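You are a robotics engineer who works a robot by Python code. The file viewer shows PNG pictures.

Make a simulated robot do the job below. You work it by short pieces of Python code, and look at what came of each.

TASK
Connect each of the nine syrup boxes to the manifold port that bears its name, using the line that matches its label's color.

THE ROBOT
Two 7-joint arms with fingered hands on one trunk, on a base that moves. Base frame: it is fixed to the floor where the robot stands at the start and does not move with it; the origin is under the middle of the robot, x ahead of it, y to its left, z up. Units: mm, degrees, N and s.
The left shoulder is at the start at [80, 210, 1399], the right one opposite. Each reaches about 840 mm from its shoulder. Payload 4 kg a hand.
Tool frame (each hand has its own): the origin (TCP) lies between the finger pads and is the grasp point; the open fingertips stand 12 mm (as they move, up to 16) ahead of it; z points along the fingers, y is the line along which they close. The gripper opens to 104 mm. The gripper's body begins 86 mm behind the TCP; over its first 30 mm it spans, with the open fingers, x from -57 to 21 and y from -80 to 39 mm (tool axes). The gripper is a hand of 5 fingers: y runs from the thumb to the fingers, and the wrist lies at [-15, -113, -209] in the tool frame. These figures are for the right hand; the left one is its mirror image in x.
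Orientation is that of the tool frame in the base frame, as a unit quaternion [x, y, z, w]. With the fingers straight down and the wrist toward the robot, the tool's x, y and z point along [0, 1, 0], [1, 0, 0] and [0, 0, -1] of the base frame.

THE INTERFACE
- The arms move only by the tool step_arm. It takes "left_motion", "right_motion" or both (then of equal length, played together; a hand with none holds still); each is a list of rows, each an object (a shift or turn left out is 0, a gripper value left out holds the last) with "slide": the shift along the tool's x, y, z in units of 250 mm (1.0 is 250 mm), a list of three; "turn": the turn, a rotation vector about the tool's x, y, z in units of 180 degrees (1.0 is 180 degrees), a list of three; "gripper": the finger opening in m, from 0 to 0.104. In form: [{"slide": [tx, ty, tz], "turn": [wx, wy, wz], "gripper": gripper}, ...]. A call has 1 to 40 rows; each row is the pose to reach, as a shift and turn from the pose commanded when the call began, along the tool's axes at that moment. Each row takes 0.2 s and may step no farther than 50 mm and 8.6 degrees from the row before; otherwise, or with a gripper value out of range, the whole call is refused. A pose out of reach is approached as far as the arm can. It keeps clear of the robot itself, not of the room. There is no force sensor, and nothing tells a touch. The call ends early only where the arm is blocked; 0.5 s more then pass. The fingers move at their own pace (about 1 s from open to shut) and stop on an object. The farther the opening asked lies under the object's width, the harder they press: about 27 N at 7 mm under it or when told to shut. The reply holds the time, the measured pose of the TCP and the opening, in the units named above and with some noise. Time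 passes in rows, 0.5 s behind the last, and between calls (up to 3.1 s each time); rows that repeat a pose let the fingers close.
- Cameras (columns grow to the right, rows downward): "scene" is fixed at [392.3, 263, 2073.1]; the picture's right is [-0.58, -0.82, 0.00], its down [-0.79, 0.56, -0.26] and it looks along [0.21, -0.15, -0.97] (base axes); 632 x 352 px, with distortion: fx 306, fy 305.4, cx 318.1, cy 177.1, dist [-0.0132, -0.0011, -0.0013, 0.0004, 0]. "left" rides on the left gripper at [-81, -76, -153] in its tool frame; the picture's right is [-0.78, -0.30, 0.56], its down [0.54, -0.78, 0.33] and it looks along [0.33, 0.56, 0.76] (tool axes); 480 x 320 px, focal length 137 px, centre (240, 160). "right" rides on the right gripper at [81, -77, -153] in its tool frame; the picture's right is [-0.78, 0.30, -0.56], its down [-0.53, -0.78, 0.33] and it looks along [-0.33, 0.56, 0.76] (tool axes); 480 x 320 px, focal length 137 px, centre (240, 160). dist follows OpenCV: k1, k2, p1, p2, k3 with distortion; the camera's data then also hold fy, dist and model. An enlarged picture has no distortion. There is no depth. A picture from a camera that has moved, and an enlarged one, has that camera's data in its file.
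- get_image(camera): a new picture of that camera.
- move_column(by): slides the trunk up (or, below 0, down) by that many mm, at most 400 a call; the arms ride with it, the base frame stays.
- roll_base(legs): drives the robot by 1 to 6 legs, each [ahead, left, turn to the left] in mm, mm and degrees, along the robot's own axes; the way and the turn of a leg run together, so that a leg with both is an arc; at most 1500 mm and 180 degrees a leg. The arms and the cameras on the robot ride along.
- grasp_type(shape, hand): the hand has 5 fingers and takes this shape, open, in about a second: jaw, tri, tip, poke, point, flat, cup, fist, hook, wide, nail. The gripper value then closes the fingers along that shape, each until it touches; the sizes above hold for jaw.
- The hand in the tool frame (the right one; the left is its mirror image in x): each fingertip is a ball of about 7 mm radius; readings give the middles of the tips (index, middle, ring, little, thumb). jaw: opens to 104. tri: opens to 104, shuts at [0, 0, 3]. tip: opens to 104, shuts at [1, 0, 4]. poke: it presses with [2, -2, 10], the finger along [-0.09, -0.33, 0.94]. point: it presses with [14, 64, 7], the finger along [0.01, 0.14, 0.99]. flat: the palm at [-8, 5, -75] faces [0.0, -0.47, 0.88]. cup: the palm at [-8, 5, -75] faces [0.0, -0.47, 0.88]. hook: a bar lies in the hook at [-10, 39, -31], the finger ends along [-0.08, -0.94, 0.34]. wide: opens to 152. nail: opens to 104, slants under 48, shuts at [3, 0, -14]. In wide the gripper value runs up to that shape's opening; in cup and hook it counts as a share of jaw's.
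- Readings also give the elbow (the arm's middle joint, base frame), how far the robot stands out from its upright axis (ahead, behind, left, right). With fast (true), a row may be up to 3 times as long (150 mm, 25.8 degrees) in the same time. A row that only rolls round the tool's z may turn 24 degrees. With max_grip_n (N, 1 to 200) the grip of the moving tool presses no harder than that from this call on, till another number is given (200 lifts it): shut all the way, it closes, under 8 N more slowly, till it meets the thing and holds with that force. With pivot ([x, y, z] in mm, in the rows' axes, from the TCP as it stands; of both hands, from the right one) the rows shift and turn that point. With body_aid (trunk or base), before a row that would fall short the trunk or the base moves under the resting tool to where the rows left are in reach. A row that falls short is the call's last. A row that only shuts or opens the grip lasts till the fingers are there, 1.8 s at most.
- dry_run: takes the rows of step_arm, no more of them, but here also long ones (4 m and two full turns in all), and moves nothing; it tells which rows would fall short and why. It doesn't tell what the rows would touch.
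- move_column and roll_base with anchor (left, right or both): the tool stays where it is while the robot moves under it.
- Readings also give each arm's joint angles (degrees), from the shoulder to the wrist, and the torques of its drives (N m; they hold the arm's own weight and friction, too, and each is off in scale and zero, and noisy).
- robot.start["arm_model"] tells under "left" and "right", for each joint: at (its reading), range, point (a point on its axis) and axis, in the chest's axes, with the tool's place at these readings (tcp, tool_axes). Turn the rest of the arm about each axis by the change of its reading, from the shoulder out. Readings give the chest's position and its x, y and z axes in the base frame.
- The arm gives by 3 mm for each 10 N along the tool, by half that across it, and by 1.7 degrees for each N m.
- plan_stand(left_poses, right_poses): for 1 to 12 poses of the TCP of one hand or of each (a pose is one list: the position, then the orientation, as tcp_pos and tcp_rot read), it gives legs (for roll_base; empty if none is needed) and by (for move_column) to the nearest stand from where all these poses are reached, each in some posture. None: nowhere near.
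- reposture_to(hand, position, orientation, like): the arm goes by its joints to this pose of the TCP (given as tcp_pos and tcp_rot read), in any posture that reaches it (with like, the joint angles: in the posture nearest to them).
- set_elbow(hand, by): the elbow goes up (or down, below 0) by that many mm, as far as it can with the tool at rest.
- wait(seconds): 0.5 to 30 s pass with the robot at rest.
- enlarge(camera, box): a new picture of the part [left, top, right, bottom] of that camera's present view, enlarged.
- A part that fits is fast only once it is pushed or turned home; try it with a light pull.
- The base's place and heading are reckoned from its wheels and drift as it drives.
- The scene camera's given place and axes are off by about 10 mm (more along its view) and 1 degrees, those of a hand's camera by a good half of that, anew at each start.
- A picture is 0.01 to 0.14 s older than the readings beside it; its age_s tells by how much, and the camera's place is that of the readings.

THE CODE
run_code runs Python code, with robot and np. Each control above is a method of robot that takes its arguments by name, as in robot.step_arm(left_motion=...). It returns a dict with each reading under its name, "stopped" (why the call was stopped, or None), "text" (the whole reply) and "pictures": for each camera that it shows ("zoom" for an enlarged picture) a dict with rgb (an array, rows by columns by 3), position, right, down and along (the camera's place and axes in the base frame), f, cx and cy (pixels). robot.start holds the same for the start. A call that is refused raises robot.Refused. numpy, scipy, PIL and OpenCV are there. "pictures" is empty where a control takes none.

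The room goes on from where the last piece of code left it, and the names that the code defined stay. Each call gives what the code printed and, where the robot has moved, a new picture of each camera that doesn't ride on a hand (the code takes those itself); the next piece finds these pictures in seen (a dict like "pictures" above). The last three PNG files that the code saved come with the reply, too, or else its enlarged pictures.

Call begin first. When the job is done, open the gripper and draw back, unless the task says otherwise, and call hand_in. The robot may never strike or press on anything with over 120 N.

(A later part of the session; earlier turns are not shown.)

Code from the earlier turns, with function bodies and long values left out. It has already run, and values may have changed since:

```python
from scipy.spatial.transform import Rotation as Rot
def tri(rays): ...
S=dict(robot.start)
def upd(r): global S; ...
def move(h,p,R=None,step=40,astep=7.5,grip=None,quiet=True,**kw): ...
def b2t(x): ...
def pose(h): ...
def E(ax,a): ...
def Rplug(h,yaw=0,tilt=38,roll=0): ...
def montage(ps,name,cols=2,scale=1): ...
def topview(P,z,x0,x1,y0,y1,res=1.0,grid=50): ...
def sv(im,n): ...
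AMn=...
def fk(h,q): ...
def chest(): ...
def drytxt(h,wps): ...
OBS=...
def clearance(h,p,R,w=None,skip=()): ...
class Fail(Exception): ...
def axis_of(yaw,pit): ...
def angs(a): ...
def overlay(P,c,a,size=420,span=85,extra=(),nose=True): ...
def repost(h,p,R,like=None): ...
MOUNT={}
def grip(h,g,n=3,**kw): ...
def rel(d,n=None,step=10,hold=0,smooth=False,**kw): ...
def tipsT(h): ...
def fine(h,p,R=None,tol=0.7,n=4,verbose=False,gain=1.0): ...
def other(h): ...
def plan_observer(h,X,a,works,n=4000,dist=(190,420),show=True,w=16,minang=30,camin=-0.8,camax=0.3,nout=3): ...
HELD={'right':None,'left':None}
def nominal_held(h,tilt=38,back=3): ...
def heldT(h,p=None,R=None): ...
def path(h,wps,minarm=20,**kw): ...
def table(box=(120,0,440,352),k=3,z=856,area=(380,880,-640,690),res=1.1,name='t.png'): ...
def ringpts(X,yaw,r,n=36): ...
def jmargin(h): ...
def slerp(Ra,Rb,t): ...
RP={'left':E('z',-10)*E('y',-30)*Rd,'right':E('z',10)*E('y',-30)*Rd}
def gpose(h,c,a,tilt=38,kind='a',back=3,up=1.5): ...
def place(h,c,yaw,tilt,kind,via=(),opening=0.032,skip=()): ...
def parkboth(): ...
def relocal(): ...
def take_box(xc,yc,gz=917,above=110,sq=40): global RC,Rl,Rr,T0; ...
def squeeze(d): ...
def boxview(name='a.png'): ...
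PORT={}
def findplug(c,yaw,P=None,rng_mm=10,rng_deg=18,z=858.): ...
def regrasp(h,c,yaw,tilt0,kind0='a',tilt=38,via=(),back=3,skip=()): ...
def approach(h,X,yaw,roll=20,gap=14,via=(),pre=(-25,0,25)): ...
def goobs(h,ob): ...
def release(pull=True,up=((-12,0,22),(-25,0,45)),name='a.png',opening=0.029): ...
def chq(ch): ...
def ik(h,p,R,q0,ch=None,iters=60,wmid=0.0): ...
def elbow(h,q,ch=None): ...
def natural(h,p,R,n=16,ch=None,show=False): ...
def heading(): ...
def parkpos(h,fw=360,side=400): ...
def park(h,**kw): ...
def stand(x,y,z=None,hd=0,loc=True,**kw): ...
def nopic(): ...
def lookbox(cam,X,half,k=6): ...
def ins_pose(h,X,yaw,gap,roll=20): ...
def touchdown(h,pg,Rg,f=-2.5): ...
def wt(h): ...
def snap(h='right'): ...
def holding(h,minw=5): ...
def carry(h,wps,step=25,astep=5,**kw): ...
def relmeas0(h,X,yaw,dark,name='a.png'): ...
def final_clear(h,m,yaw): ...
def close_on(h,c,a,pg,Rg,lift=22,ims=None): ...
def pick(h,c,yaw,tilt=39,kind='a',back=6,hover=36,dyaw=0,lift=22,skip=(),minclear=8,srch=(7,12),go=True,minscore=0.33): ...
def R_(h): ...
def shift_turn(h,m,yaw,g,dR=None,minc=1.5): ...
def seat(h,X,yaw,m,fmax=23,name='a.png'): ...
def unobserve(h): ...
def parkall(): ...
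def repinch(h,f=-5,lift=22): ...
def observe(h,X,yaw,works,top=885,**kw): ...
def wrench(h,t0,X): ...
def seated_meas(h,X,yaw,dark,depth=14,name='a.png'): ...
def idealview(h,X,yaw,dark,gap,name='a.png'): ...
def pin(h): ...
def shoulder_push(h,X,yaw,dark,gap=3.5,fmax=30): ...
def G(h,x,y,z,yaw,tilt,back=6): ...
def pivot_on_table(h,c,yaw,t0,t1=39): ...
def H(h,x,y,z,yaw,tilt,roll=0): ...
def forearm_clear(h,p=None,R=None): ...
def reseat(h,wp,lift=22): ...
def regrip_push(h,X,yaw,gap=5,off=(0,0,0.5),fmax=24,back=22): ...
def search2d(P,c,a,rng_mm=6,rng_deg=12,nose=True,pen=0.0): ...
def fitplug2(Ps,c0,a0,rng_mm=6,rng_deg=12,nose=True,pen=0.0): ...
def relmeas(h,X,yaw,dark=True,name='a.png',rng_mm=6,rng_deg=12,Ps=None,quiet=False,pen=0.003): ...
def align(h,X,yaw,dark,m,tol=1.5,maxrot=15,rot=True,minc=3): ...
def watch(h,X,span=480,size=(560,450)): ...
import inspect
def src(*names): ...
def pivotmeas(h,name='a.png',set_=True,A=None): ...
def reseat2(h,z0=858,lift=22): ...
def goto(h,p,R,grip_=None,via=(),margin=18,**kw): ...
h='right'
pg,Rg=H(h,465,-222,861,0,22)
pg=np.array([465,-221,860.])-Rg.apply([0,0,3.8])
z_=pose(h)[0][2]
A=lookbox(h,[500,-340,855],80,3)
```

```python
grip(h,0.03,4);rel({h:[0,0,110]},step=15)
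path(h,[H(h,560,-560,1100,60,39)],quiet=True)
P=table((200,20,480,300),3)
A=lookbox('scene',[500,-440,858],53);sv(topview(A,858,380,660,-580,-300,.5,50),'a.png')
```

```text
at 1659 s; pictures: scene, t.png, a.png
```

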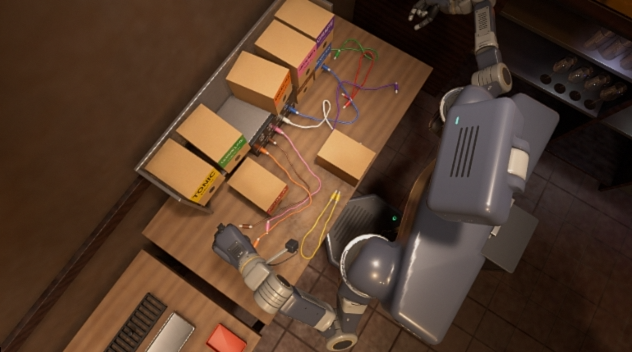

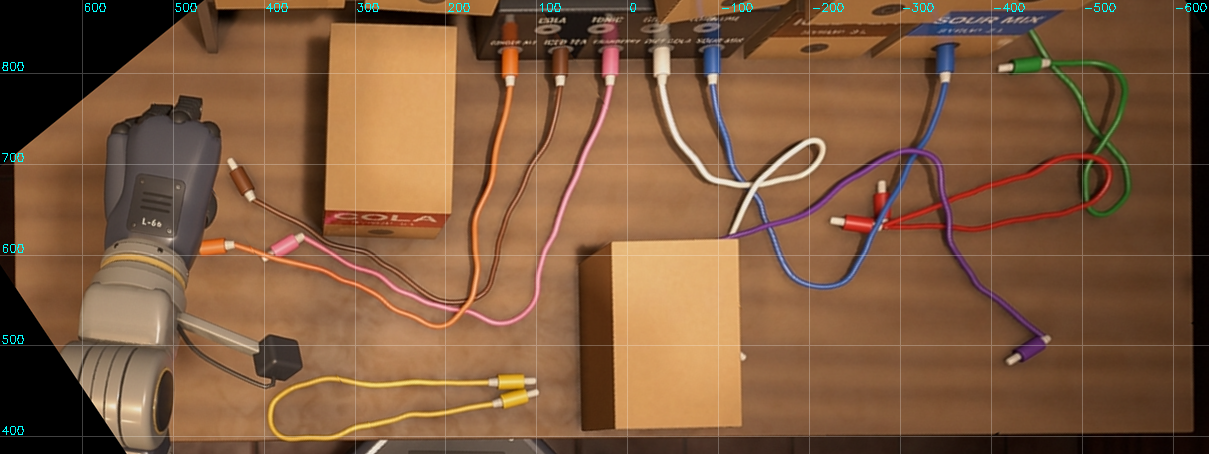

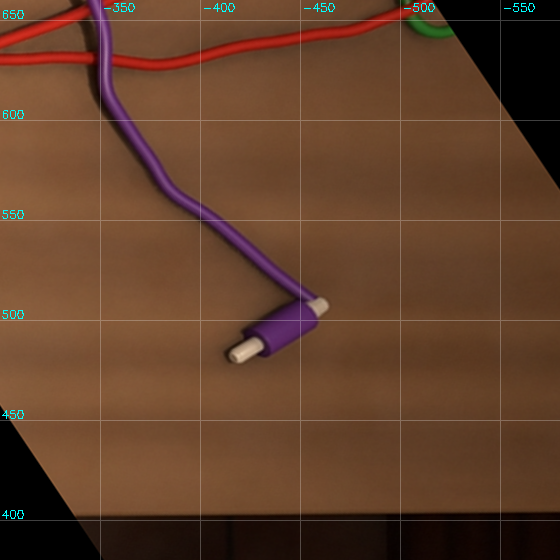

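```python
def fixposture(h,cands=None):
    c=chest()[0];s=1 if h=='left' else -1;Rz=E('z',heading())
    for v,R in cands or [((440,330,-110),RP[h]),((480,260,-60),Rplug(h,0,70)),((400,450,-60),Rplug(h,s*20,70)),((450,300,0),Rplug(h,0,90))]:
        p=c+Rz.apply([v[0],s*v[1],v[2]]);R=Rz*R;q=natural(h,p,R)
        if q is None or clearance(h,p,R)[0]<90: continue
        try: repost(h,p,R,q);return True
        except robot.Refused as e: print('  refused',v,q.round())
    return False
print(fixposture('left'))
c,yw=findplug([496,-440],122)
pg,Rg=G(h,c[0],c[1],858,yw,39)
for y in(-60,-130,-200,-280): print(y,end=' ');natural(h,pg,Rg,ch=(200,y,1365,0),show=1,n=8)
nopic()
```

```text
refused (440, 330, -110) [ 66.  33. -23. 126.  56. -90. -13.]
  refused (480, 260, -60) [  5.  26. -25. 131. -48. -98. 104.]
  refused (400, 450, -60) [ 42.  22. -23. 137. -33. -92.  98.]
  refused (450, 300, 0) [ 23.  17. -33. 140. -46. -79. 115.]
False
found [ 495.7 -441.1  858. ] yaw 120.6 score 0.59
-60     17 17 [ 84.  32. -49.  45.  69. -98. -71.] [ 279. -419. 1103.]
-130     12 12 [  79.   16.  -33.   62.   53. -103.  -67.] [ 280. -408. 1072.]
-200     14 14 [  89.    5.  -45.   73.   49. -101.  -63.] [ 264. -421. 1065.]
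-280     26 26 [ -6.  -8.  34.  82.  55. -89. -54.] [ 217. -486. 1070.]
at 1664 s; pictures: scene, n.png
```

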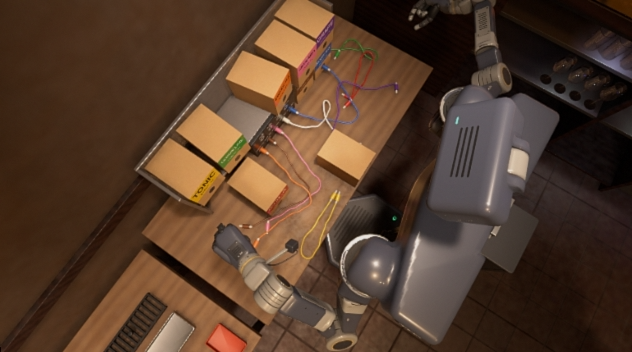

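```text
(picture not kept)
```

```python
print(AMn['left']['rg'].T,S['left_joint angles'],b2t(S['left_elbow']))
r=upd(robot.set_elbow(hand='left',by=-120.));print(r['text'][:200],S['left_joint angles'],b2t(S['left_elbow']))
nopic()
```

```text
[[-107.  -66. -147.    2. -164. -115. -172.]
 [ 107.  124.  147.  147.  164.  115.  172.]] [-76.2, -41.0, 118.0, 130.0, 67.1, -69.7, -7.7] [ 220.   496.2 1132.2]
clock: 1666.7
left_tcp_pos: [583.9, 424.0, 1230.4]
left_tcp_rot: [0.613, 0.747, 0.199, 0.165]
left_gripper_width: 0.0
left_shape: tip
left_fingertips: [[-2.5, -3.5, 2.4], [8.5, -3.7, -46.9], [24.9, -7 [-91.3, -29.9, 137.2, 130.0, 62.1, -82.7, -13.7] [ 270.8  449.8 1095.3]
at 1667 s; pictures: scene, n.png
```

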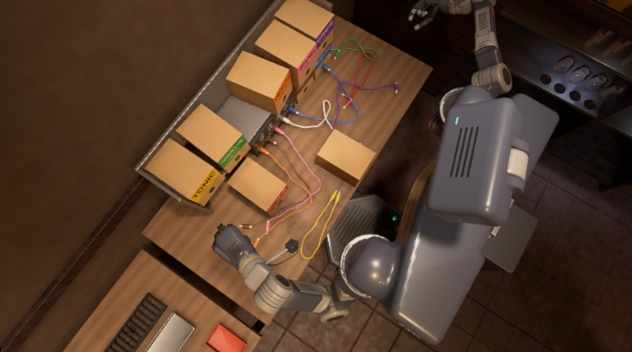

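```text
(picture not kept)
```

```python
def fkT(h,q):
    c,Rc=chest();o=fk(h,np.array(q,float));R=o[1].as_matrix() if hasattr(o[1],'as_matrix') else o[1]
    return c+Rc@o[0],Rot.from_matrix(Rc@R)
print(fkT('left',S['left_joint angles'])[0],pose('left')[0])
def unflip(h):
    q0=np.array(S[h+'_joint angles']);az=(q0[0]+q0[2]+180)%360-180
    for j4,j6 in((135,-60),(130,-80),(140,-40)):
        q=q0.copy();q[0]=np.clip(az+10,-60,70);q[1]=4;q[2]=az-q[0];q[3]=j4;q[5]=j6;p,R=fkT(h,q);cl=clearance(h,p,R);print(q.round(),p.round(),cl)
        if cl[0]<70: continue
        try: repost(h,p,R,q);return True
        except robot.Refused as e: print('  refused')
print(unflip('left'));nopic()
```

```text
[ 617.   426.7 1231.7] [ 619.5  428.3 1230.4]
[ 56.   4. -10. 135.  62. -60. -14.] [ 641.  392. 1299.] (np.float64(222.1), 'sideL', 0)
left at [ 641.9  391.6 1299.3] J [55, 3, -9, 135, 62, -60, -14] elbow [ 275.  310. 1063.]
True
at 1675 s; pictures: scene, n.png
```

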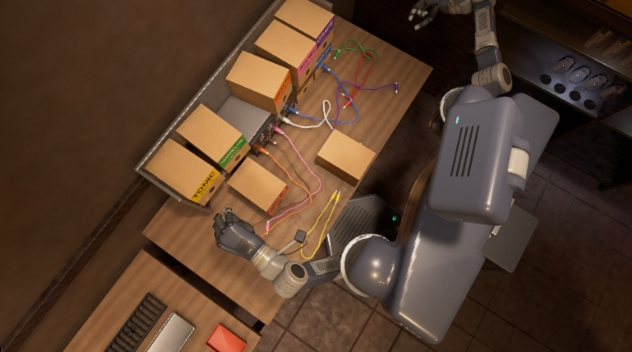

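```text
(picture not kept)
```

```python
path(h,[H(h,580,-520,1150,70,45)],quiet=True)
stand(200,-270,1365,0)
c,yw=findplug(c,yw)
pg,Rg=G(h,c[0],c[1],858,yw-6,39)
goto(h,pg+[0,-20,130],Rg,grip_=0.034)
print(S['right_joint angles'],natural(h,pg,Rg),drytxt(h,[(pg,Rg)])[:200])
pick(h,c,yw,dyaw=-6,back=5)
```

```text
drift [2.28, -1.01, -0.34] n 290 med 0.28
chest [ 200.1 -270.5 1363.5] heading -0.5
found [ 495.6 -441.1  858. ] yaw 120.6 score 0.59
[-40.5, -19.4, 67.5, 106.5, 69.9, -93.8, -29.1] [ 27.   -8.6   9.   84.5  51.5 -90.1 -54.6] every row is in reach
plug [ 494.3 -442.6  860. ] yaw 122.3 score 0.47
touch F -6.3 err [-1.  -0.1 -0.4] w 13.0 w 11.1 tips [[1.0, 13.3, 4.1], [0.9, -11.5, 2.4]]
at 1711 s; pictures: scene, a.png
```

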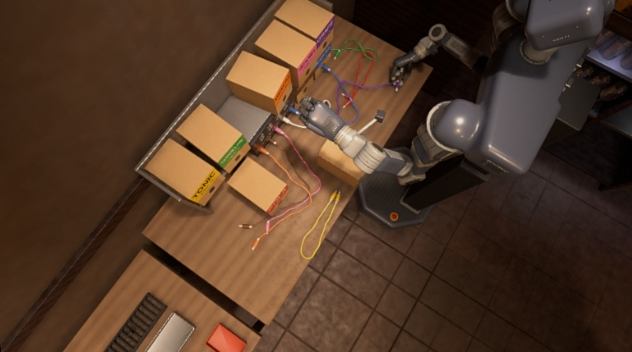

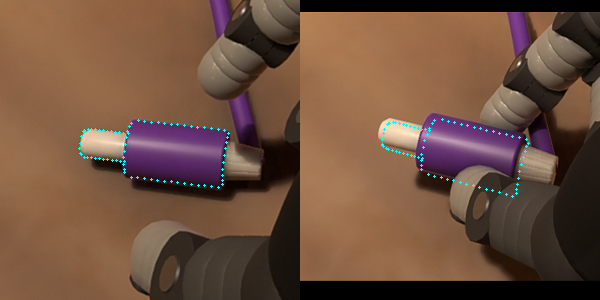

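```python
wps=[H(h,560,-450,980,95,50),H(h,620,-450,1100,75,70),H(h,650,-450,1250,55,95),H(h,640,-490,1400,45,110),H(h,600,-540,1490,45,118)]
print(drytxt(h,wps)[:300])
carry(h,wps[:3],step=14,astep=4)
P=table((200,20,480,300),3)
```

```text
every row is in reach
carried, w [11.1, 11.1, 11.1] J [-20, -16, 37, 127, 72, -35, 39]
at 1727 s; pictures: scene, t.png
```

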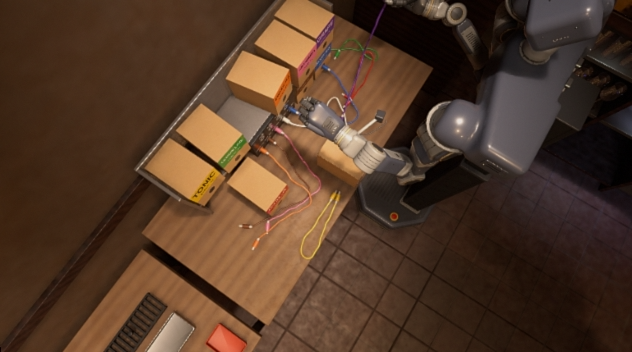

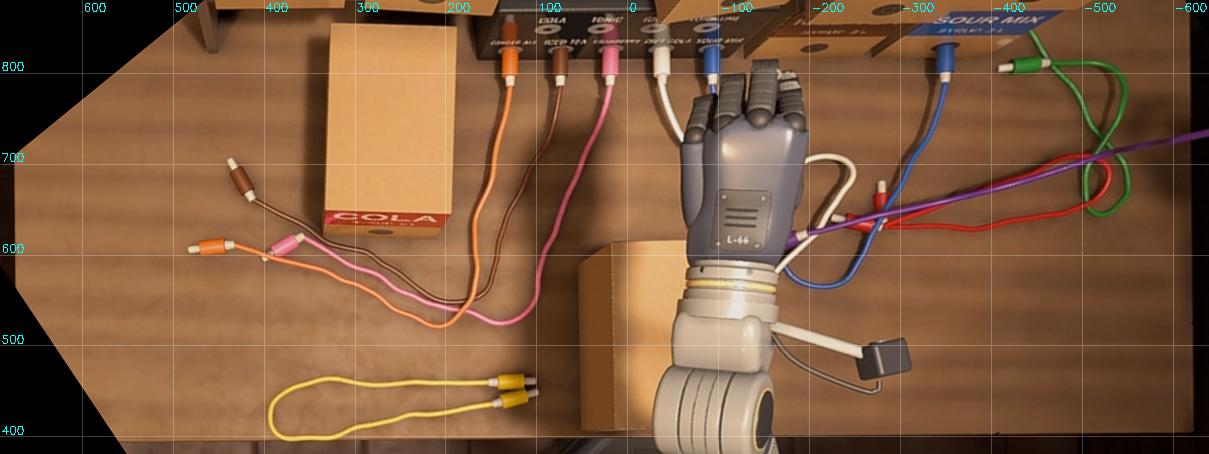

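```python
carry(h,[H(h,650,-420,1400,45,110),H(h,640,-450,1500,45,118)],step=14,astep=4)
P=table((200,20,480,300),3)
print(drytxt(h,[H(h,580,-545,1490,45,118),H(h,580,-545,1440,45,118)])[:200])
```

```text
carried, w [9.0, 9.5] J [-13, 30, 19, 142, 13, -59, 96]
right hand would fall short: row 1, 2 (row 1: the arm would meet the robot's body; short by 63.0 mm and 0.0 degrees; another posture of the arm reaches the last pose; with body_aid the robot looks for
at 1740 s; pictures: scene, t.png
```

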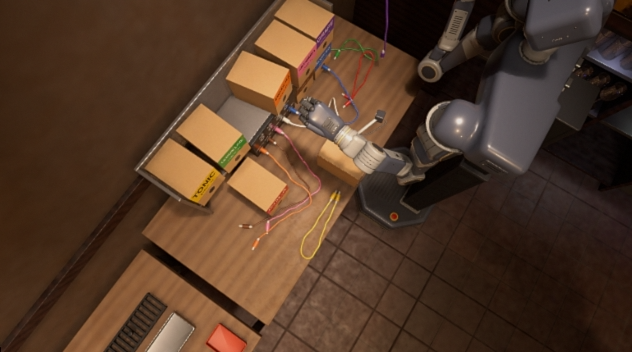

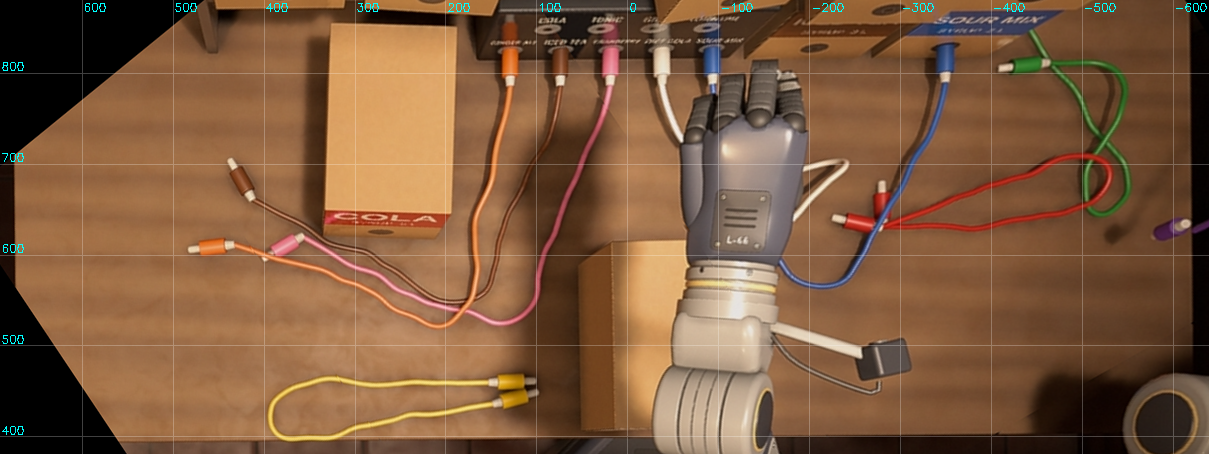

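```python
carry(h,[H(h,635,-480,1455,45,118)],step=16,astep=4)
stand(200,100,None,0,anchor='right',loc=False);print(wt(h))
carry(h,[H(h,590,-500,1440,45,118),H(h,590,-380,1330,45,108),H(h,590,-240,1210,48,90)],step=20,astep=5)
pivotmeas(h,set_=False)
P=table((200,20,480,300),3)
```

```text
carried, w [9.6] J [-6, 14, 24, 142, 32, -47, 88]
chest [ 204.8   92.7 1362.4] heading -0.7
w 9.8 tips [[2.9, 12.6, 4.3], [2.7, -11.9, 3.2]]
carried, w [9.6, 9.5, 9.5] J [28, -8, 35, 118, 88, -74, 22]
pivot (nose up) 2.3 coarse 7.5 ahead 7.2 off 3.7 len 38.3 score 0.52 [np.float64(0.25), np.float64(0.34), np.float64(0.47), np.float64(0.48), np.float64(0.51), np.float64(0.52), np.float64(0.46), np.float64(0.43), np.float64(0.37), np.float64(0.29), np.float64(0.28)]
at 1770 s; pictures: scene, a.png, t.png
```

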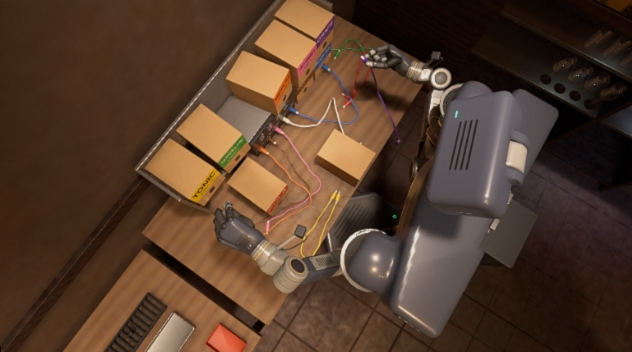

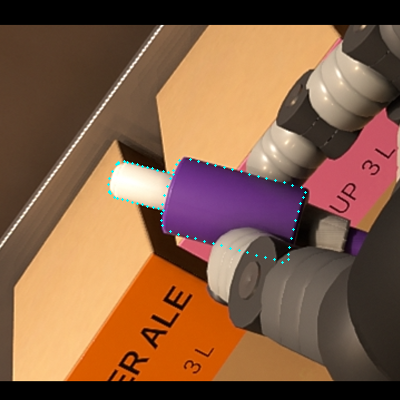

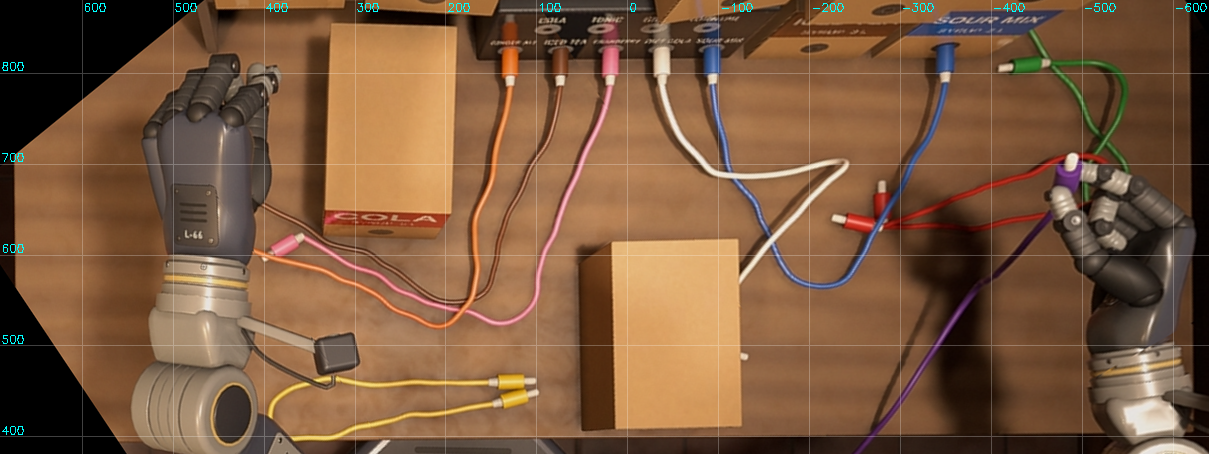

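```python
up=[H(h,620,-330,1380,45,108),H(h,610,-450,1500,45,118),H(h,600,-545,1480,45,120),H(h,600,-545,1445,45,120)]
arc=[H(h,640,-400,1410,48,112),H(h,670,-260,1330,50,100),H(h,670,-140,1220,50,82),H(h,630,-50,1110,52,60),H(h,580,5,1035,55,42)]
print(drytxt(h,up+arc)[:300])
carry(h,up,step=20,astep=5)
P=table((200,20,480,300),3)
```

```text
every row is in reach
carried, w [8.6, 9.4, 9.1, 9.1] J [56, 58, 38, 65, 80, -88, 44]
at 1787 s; pictures: scene, t.png
```

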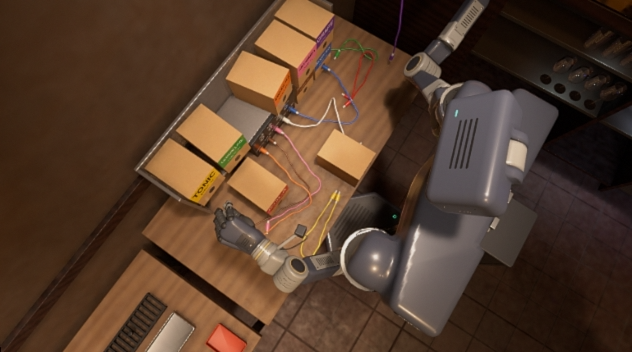

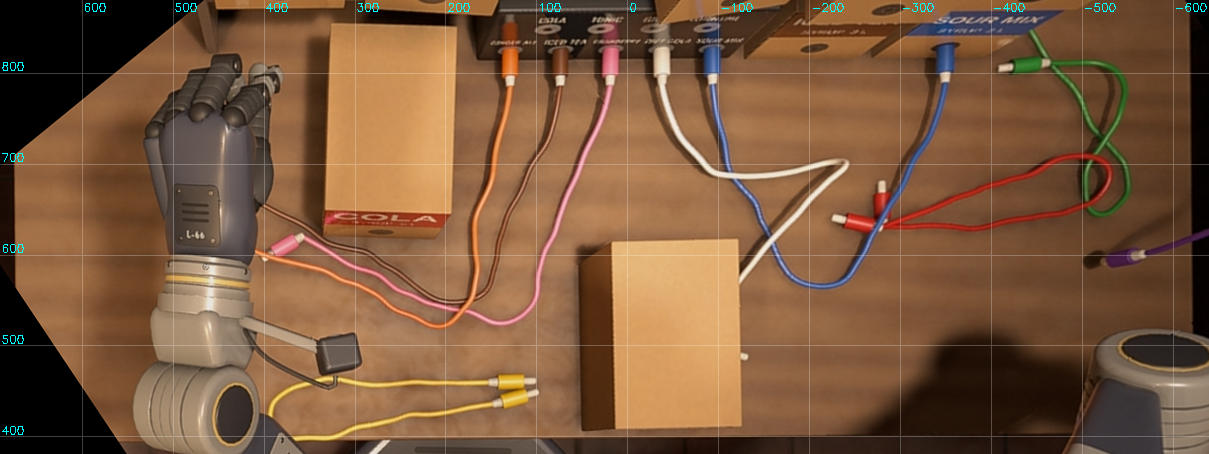

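```python
arc=[H(h,600,-570,1445,45,120),H(h,605,-545,1428,45,120),H(h,625,-460,1415,46,116),H(h,650,-340,1368,48,106),H(h,670,-200,1280,50,92),H(h,660,-90,1170,50,72),H(h,620,-20,1080,52,54),H(h,580,5,1035,55,42)]
print(drytxt(h,arc)[:300])
carry(h,arc[:4],step=16,astep=5)
P=table((200,20,480,300),3)
```

```text
every row is in reach
carried, w [9.1, 9.1, 9.1, 9.1] J [34, 31, 35, 104, 78, -82, 47]
at 1801 s; pictures: scene, t.png
```

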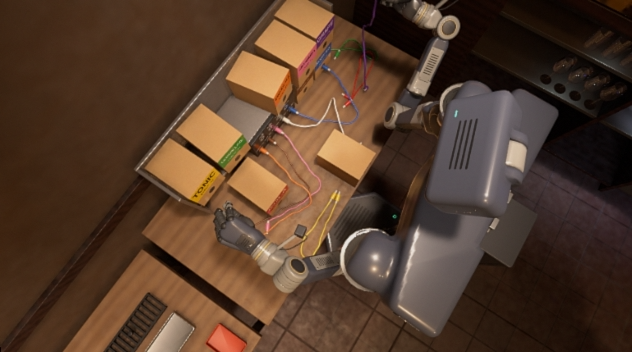

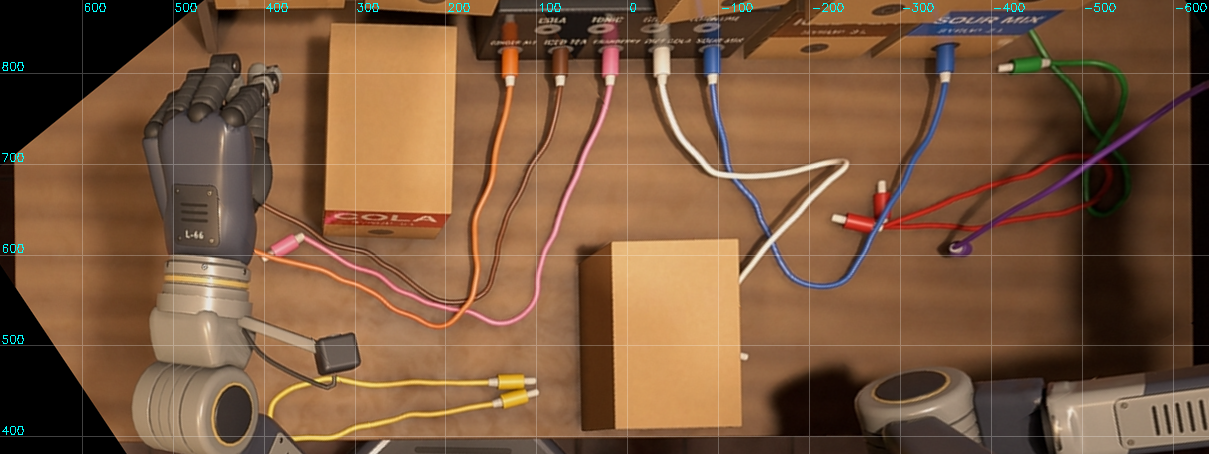

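```python
wps=[H(h,625,-310,1300,60,108),H(h,620,-260,1210,65,98)]
print(drytxt(h,wps)[:300])
carry(h,wps,step=14,astep=5)
P=table((200,20,480,300),3)
```

```text
every row is in reach
carried, w [8.3, 8.3] J [31, 13, 36, 95, 90, -95, 21]
at 1813 s; pictures: scene, t.png
```

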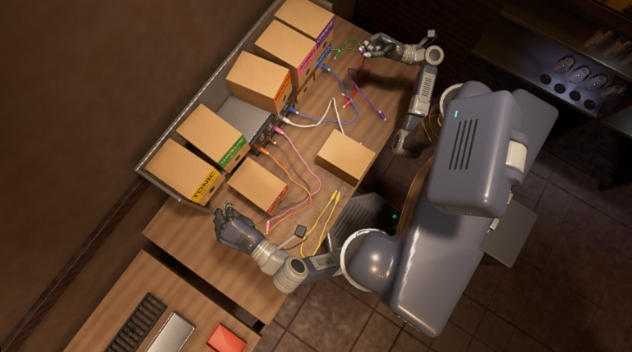

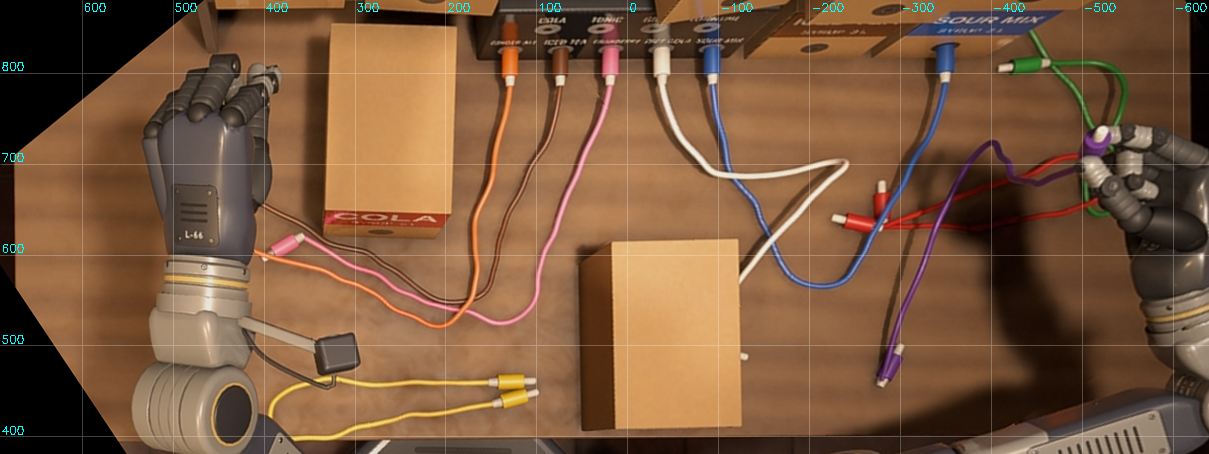

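```python
pivotmeas(h,set_=False);print(wt(h));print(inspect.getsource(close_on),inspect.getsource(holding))
```

```text
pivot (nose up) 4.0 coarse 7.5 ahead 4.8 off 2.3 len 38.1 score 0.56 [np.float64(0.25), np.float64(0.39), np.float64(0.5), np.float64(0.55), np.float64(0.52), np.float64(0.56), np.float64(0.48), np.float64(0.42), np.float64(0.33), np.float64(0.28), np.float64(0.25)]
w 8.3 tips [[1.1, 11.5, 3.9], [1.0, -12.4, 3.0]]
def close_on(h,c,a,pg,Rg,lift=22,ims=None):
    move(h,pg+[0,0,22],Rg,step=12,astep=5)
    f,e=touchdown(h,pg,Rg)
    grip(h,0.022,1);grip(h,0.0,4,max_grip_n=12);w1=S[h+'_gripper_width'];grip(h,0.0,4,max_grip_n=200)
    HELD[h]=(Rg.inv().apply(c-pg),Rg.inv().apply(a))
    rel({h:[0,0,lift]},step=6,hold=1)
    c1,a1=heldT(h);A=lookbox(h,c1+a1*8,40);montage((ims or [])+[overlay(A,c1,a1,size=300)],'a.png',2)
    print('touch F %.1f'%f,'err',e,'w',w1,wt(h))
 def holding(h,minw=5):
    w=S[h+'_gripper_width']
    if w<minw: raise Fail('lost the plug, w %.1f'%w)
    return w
at 1815 s; pictures: a.png
```

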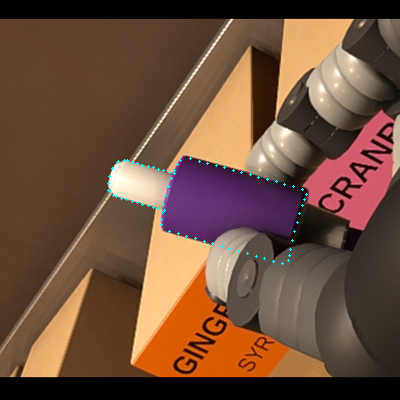

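```python
relocal()
X=PORT['grape'];yaw=.6;HELD[h]=nominal_held(h,39,6)
w1=ins_pose(h,X,yaw,14,5);w2=ins_pose(h,X,yaw,-14,5)
via=[H(h,690,-160,1120,45,75),H(h,720,-60,1025,22,50)]
print(drytxt(h,via+[w1])[:200])
q=natural(h,*w2);print(q.round())
def observe2(o,X,yaw,works,qw,top=900,**kw):
    """plan the observer for a posture qw that the working arm will have"""
    k=other(o)+'_joint angles';keep=S[k];S[k]=list(qw)
    kw.setdefault('dist',(200,480));kw.setdefault('camin',-0.72)
    t_=OBS['table'];OBS['table']=(t_[0],[t_[1][0],t_[1][1],top])
    try:
        try: ob=plan_observer(o,np.array(X)-axis_of(yaw,0)*10,axis_of(yaw,0),works,nout=8,show=False,**kw)
        finally: S[k]=keep
        if not goobs(o,ob): raise Fail('no observer pose')
    finally: OBS['table']=t_
    print('observer camera',(pose(o)[0]+pose(o)[1].apply(MOUNT[o][0])).round())
observe2('left',X,yaw,[w1,w2,via[1]],q,camok=lambda c:c[1]>100,minang=28,n=8000)
print(wt(h));sv(watch('left',X,200,(500,400)),'a.png')
```

```text
drift [-0.95, 0.93, 0.2] n 100 med 0.26
every row is in reach
[ -8.  33. -41.  61. -27. -87. 149.]
left at [ 763.6  345.8 1065.1] err [ 1.5 -0.3 -0.2] ang 0.4 clear (np.float64(37.0), 'tonic', 0) J [44, 12, -14, 66, 119, -70, -114] elbow [ 314.  338. 1065.]
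observer camera [ 578.  369. 1036.]
w 8.1 tips [[0.9, 13.1, 4.2], [1.1, -11.8, 3.3]]
at 1825 s; pictures: scene, a.png
```

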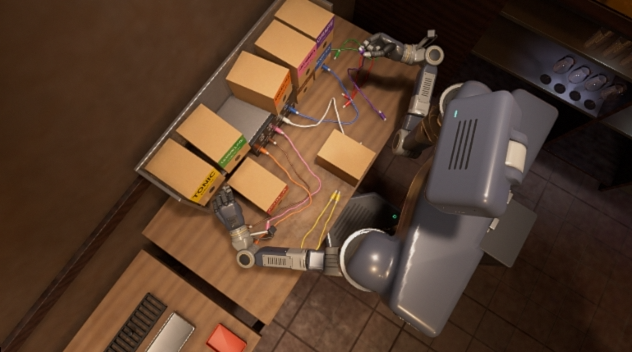

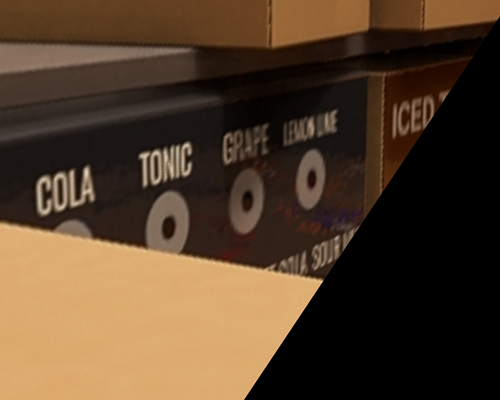

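```python
s_=inspect.getsource(seat).replace("or (f>8 and d<3.5): break","or (f>8.5 and d<6) or S[h+'_gripper_width']<5: break").replace("def seat(h,X,yaw,m,fmax=23,name='a.png'):","def seat(h,X,yaw,m,fmax=23,name='a.png',dmax=22):").replace("or d>22 or","or d>dmax or")
exec(s_,globals())
w1,w2=approach(h,X,yaw,roll=5,via=via,pre=(-25,0,20))
print(wt(h),S['right_joint angles'])
m=relmeas0(h,X,yaw,False)
P=table((200,20,480,300),3)
```

```text
clear (np.float64(41.0), 'ginger', 20) (np.float64(13.4), 'lower', 0)
right at [764.6  -3.3 945.2] err [-0.3 -1.5 -1.2] ang 0.2 clear (np.float64(41.0), 'ginger', 20) J [-9, 26, -37, 69, -32, -90, 147] elbow [ 401. -111. 1087.]
w 8.8 tips [[1.0, 12.8, 4.1], [1.2, -11.9, 3.4]] [-9.0, 26.4, -37.1, 68.8, -32.4, -89.6, 146.8]
ok  gap 13.9 left -1.0 up 1.4 | yaw 3.3 pitch 9.8 | disc [0.92, 0.88] plug [0.47, 0.36] res 0.3 offpinch 4.1 ahead 6.5 w 8.8
at 1843 s; pictures: scene, a.png, t.png
```

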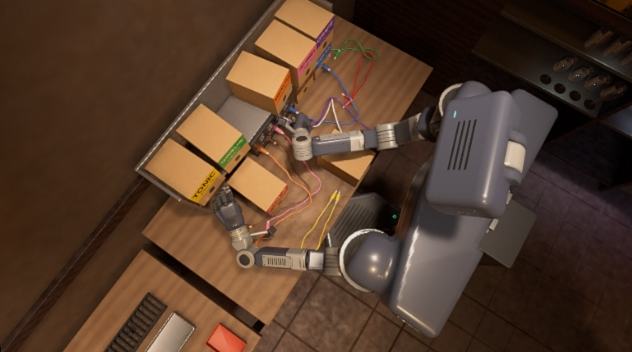

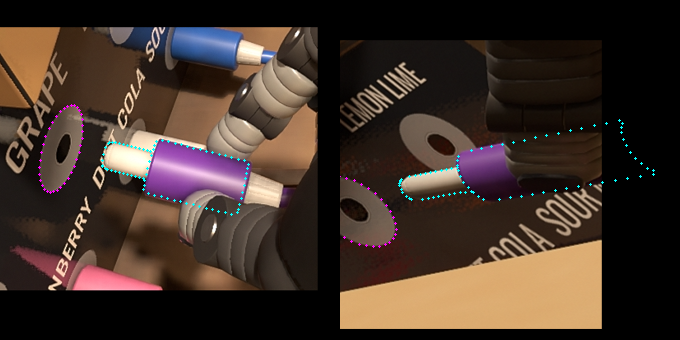

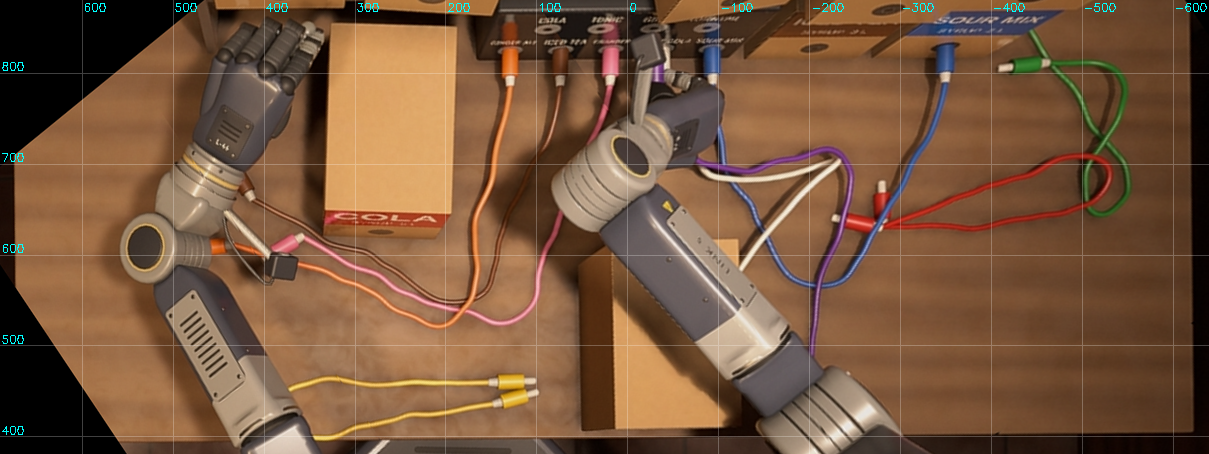

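```python
m=align(h,X,yaw,False,m,maxrot=7.5,minc=4)
seat(h,X,yaw,m,fmax=10,dmax=15)
```

```text
ok  gap 6.2 left 0.2 up 0.8 | yaw 1.7 pitch 9.3 | disc [0.78, 0.75] plug [0.49, 0.41] res 0.1 offpinch 4.5 ahead 5.7 w 9.5
BAD gap 12.8 left 9.0 up 9.3 | yaw 10.0 pitch 23.3 | disc [0.82, 0.89] plug [0.27, 0.15] res 0.8 offpinch 2.8 ahead 2.8 w 0.0
Traceback (most recent call last):
  File "code194", line 1, in <module>
    m=align(h,X,yaw,False,m,maxrot=7.5,minc=4)
  File "code130", line 46, in align
    if not m['ok']: raise Fail('bad measurement')
                    ^^^^^^^^^^^^^^^^^^^^^^^^^^^^^
Fail: bad measurement
at 1851 s; pictures: scene, a.png
```

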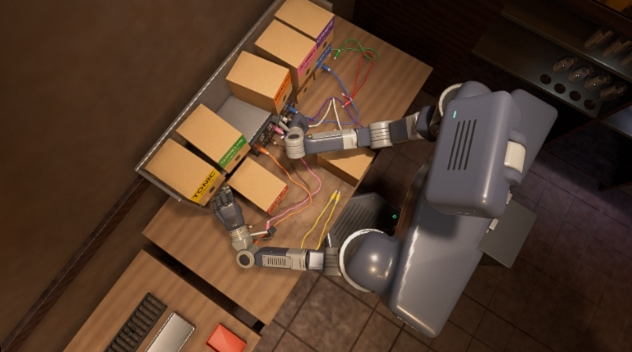

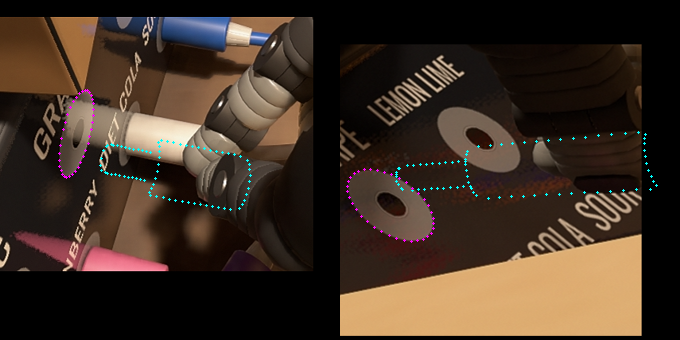

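```python
HELD[h]=None
rel({h:[-50,0,40]},step=15)
path(h,[H(h,680,-60,1130,10,39)],quiet=True)
goto(h,np.array([620,-380,1230.]),RP['right'])
P=table((200,20,480,300),3)
A=lookbox('scene',[680,-60,858],53);sv(topview(A,858,520,830,-260,120,.5,50),'a.png')
```

```text
at 1867 s; pictures: scene, t.png, a.png
```

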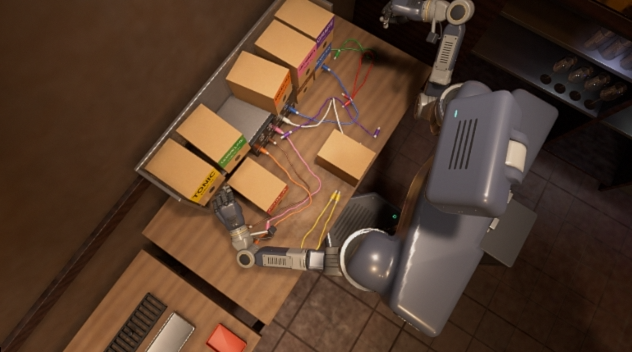

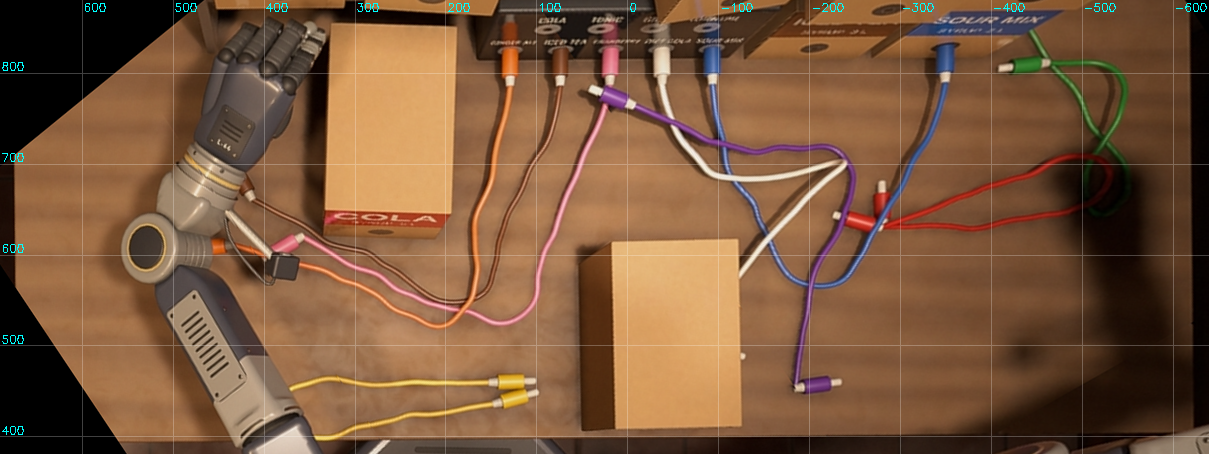

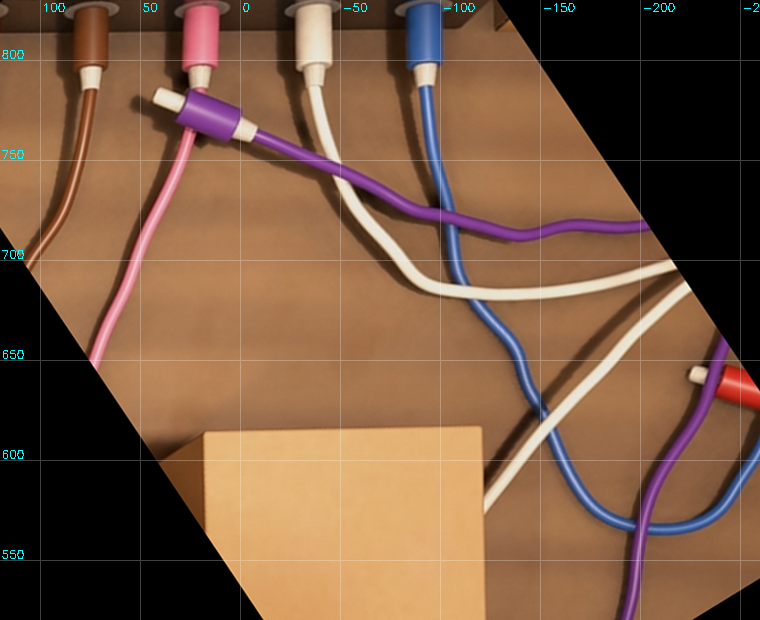

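```python
c=np.array([763,22,889.]);a=axis_of(67,0)
pg,Rg=gpose(h,c,axis_of(60,0),39,'a',7,0);print(clearance(h,pg,Rg,30),clearance(h,pg,Rg,30,('table',)))
cv=Rg.apply(MOUNT[h][0]);hv=cv/cv[2]
v2=(pg+[-10,-110,60],Rg);print(clearance(h,*v2,30))
goto(h,v2[0]+[-40,-30,110],Rg,grip_=0.03);path(h,[v2],quiet=True)
P1=lookbox(h,c,40)
path(h,[(pg+hv*40,Rg)],quiet=True,step=20);P2=lookbox(h,c,40)
montage([overlay(P,c,a,size=400,span=110) for P in(P1,P2)],'a.png',2)
```

```text
(np.float64(4.0), 'diet', 18) (np.float64(4.0), 'diet', 18)
(np.float64(26.5), 'cran', 3)
at 1878 s; pictures: scene, a.png
```

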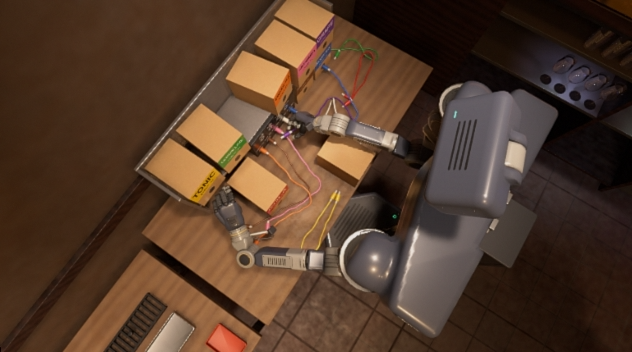

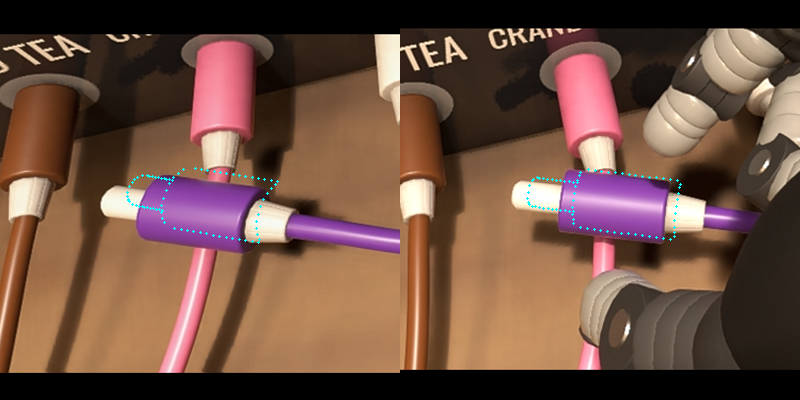

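```python
c2,a2,s,e=fitplug2([P2,P1],c+[-1,4,0],a,10,12)
for i in range(2): c2,a2,s,e=fitplug2([P2,P1],c2,a2,2,4)
print(c2,angs(a2),s,e.round(1))
montage([overlay(P,c2,a2,size=400,span=110) for P in(P1,P2)],'a.png',2)
def airpose(h,c,a,tilt=39,dyaw=0,back=7,deep=1.5,roll=0):
    R=Rplug(h,angs(a)[0]+dyaw,tilt,roll*(1 if h=='right' else -1));return c-a*back-R.apply([0,0,3.8-deep]),R
for t in(39,35):
    for dy in(0,6,-6):
        for r in(0,10): print(t,dy,r,clearance(h,*airpose(h,c2,a2,t,dy,roll=r),30))
```

```text
[759.7  25.6 895.8] [69.7  4.3] [0.49, 0.53] [-0.1  0.2 -0.   0.7 -0.2  0. ]
39 0 0 (np.float64(10.3), 'diet', 19)
39 0 10 (np.float64(20.9), 'lower', 3)
39 6 0 (np.float64(14.4), 'diet', 19)
39 6 10 (np.float64(16.1), 'lower', 4)
39 -6 0 (np.float64(8.7), 'diet', 18)
39 -6 10 (np.float64(24.8), 'lower', 3)
35 0 0 (np.float64(20.3), 'diet', 19)
35 0 10 (np.float64(19.4), 'lower', 4)
35 6 0 (np.float64(22.2), 'lower', 3)
35 6 10 (np.float64(14.6), 'lower', 4)
35 -6 0 (np.float64(16.2), 'diet', 18)
35 -6 10 (np.float64(23.4), 'lower', 3)
at 1878 s; pictures: a.png
```

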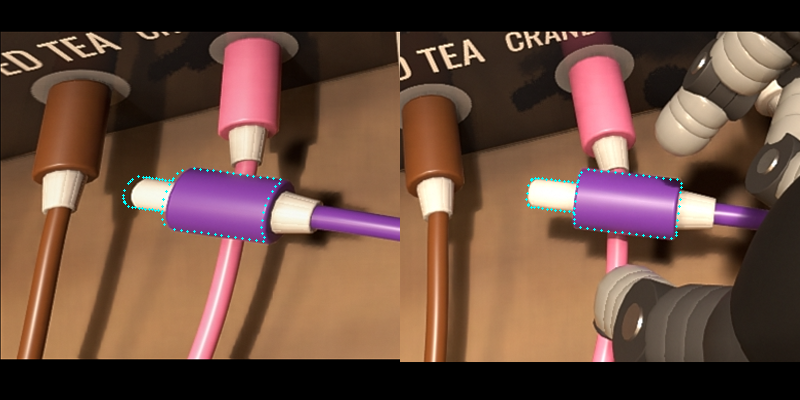

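```python
def triplug(Ps,c,a,its=3):
    for it in range(its):
        us=[search2d(P,c,a,4 if it==0 else 2,4) for P in Ps]
        Xf,e=tri([P.ray(*u[0][1]) for P,u in zip(Ps,us)]);c=Xf-a*14
    return c,e,[round(u[1],2) for u in us]
c3,e,s=triplug([P2,P1],c2,a2);print(c3,e,s)
montage([overlay(P,c3,a2,size=400,span=110) for P in(P1,P2)],'a.png',2)
```

```text
[760.7  25.8 893.3] [0.4 0.4] [np.float64(0.51), np.float64(0.54)]
at 1878 s; pictures: a.png
```

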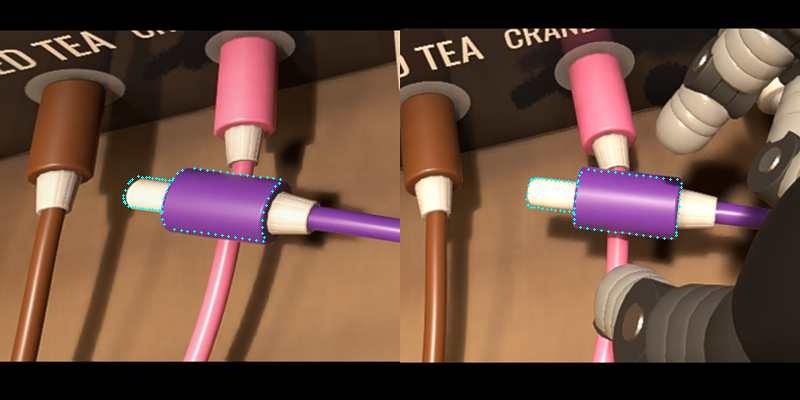

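```python
def airgrasp(h,c,a,pg,Rg,lift=(0,0,18),opening=0.030,minc=6):
    cl=clearance(h,pg,Rg,opening*1000)
    if cl[0]<minc: raise Fail('clearance %s'%(cl,))
    zt=Rg.apply([0,0,1])
    move(h,pg-zt*22+[0,0,6],Rg,step=12,astep=4,grip=opening);move(h,pg,Rg,step=6);e=fine(h,pg,Rg,tol=.8,n=3,gain=.8)
    A=lookbox(h,c+a*8,40);ims=[overlay(A,c,a,size=300)]
    grip(h,0.022,1);grip(h,0.0,4,max_grip_n=12);w1=S[h+'_gripper_width'];grip(h,0.0,3,max_grip_n=200)
    HELD[h]=(Rg.inv().apply(c-pg),Rg.inv().apply(a));rel({h:list(lift)},step=6,hold=1)
    c1,a1=heldT(h);A=lookbox(h,c1+a1*8,40);montage(ims+[overlay(A,c1,a1,size=300)],'a.png',2);print('err',e,'w',w1,wt(h))
pg,Rg=airpose(h,c3,a2,41,0,7,2.0,10);print(clearance(h,pg,Rg,30))
airgrasp(h,c3,a2,pg,Rg)
```

```text
(np.float64(20.4), 'lower', 3)
err [ 0.1 -0.6 -0.4] w 16.4 w 13.6 tips [[1.9, 12.5, 2.6], [0.5, -10.7, 2.1]]
at 1890 s; pictures: scene, a.png
```

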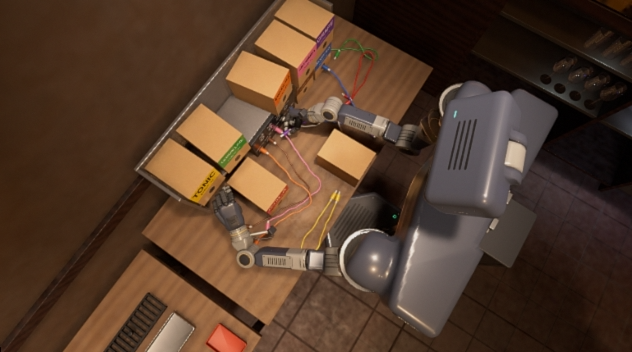

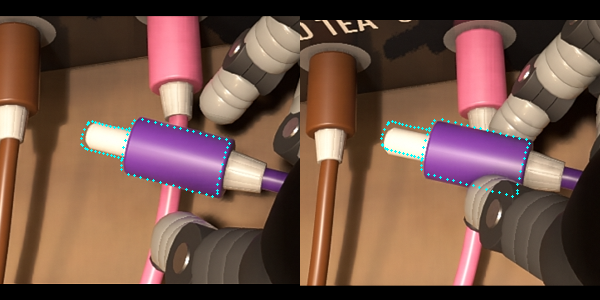

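```python
w1,w2=approach(h,X,yaw,roll=8,via=[H(h,745,8,950,55,41,10),H(h,735,0,962,25,41,8)],pre=(-18,0,8))
print(wt(h),S['right_joint angles'])
m=relmeas0(h,X,yaw,False)
if S[h+'_gripper_width']<11: raise Fail('weak grip')
m=align(h,X,yaw,False,m,maxrot=6,minc=4)
seat(h,X,yaw,m)
```

```text
clear (np.float64(30.9), 'ginger', 20) (np.float64(4.0), 'ginger', 20)
right at [764.5  -0.4 944.1] err [-0.7  1.3 -0.8] ang 0.3 clear (np.float64(30.9), 'ginger', 20) J [-9, 27, -35, 70, -29, -90, 145] elbow [ 400. -111. 1089.]
w 13.2 tips [[0.8, 12.4, 3.3], [1.8, -11.0, 2.4]] [-9.0, 26.6, -34.8, 70.0, -29.3, -89.5, 144.8]
ok  gap 14.5 left 1.2 up 1.5 | yaw 3.2 pitch 4.8 | disc [0.9, 0.89] plug [0.48, 0.36] res 0.1 offpinch 2.9 ahead 6.8 w 13.2
ok  gap 6.1 left 0.3 up 0.1 | yaw 4.7 pitch 7.3 | disc [0.9, 0.76] plug [0.57, 0.38] res 0.1 offpinch 3.6 ahead 7.2 w 13.2
push (N, depth) [(3, 3.3), (6, 3.7), (8, 5.5), (9, 8.5), (11, 9.6), (15, 12.1), (15, 15.0)] F [15.   3.3 -0.4] w 13.3
at 1914 s; pictures: scene, a.png
```

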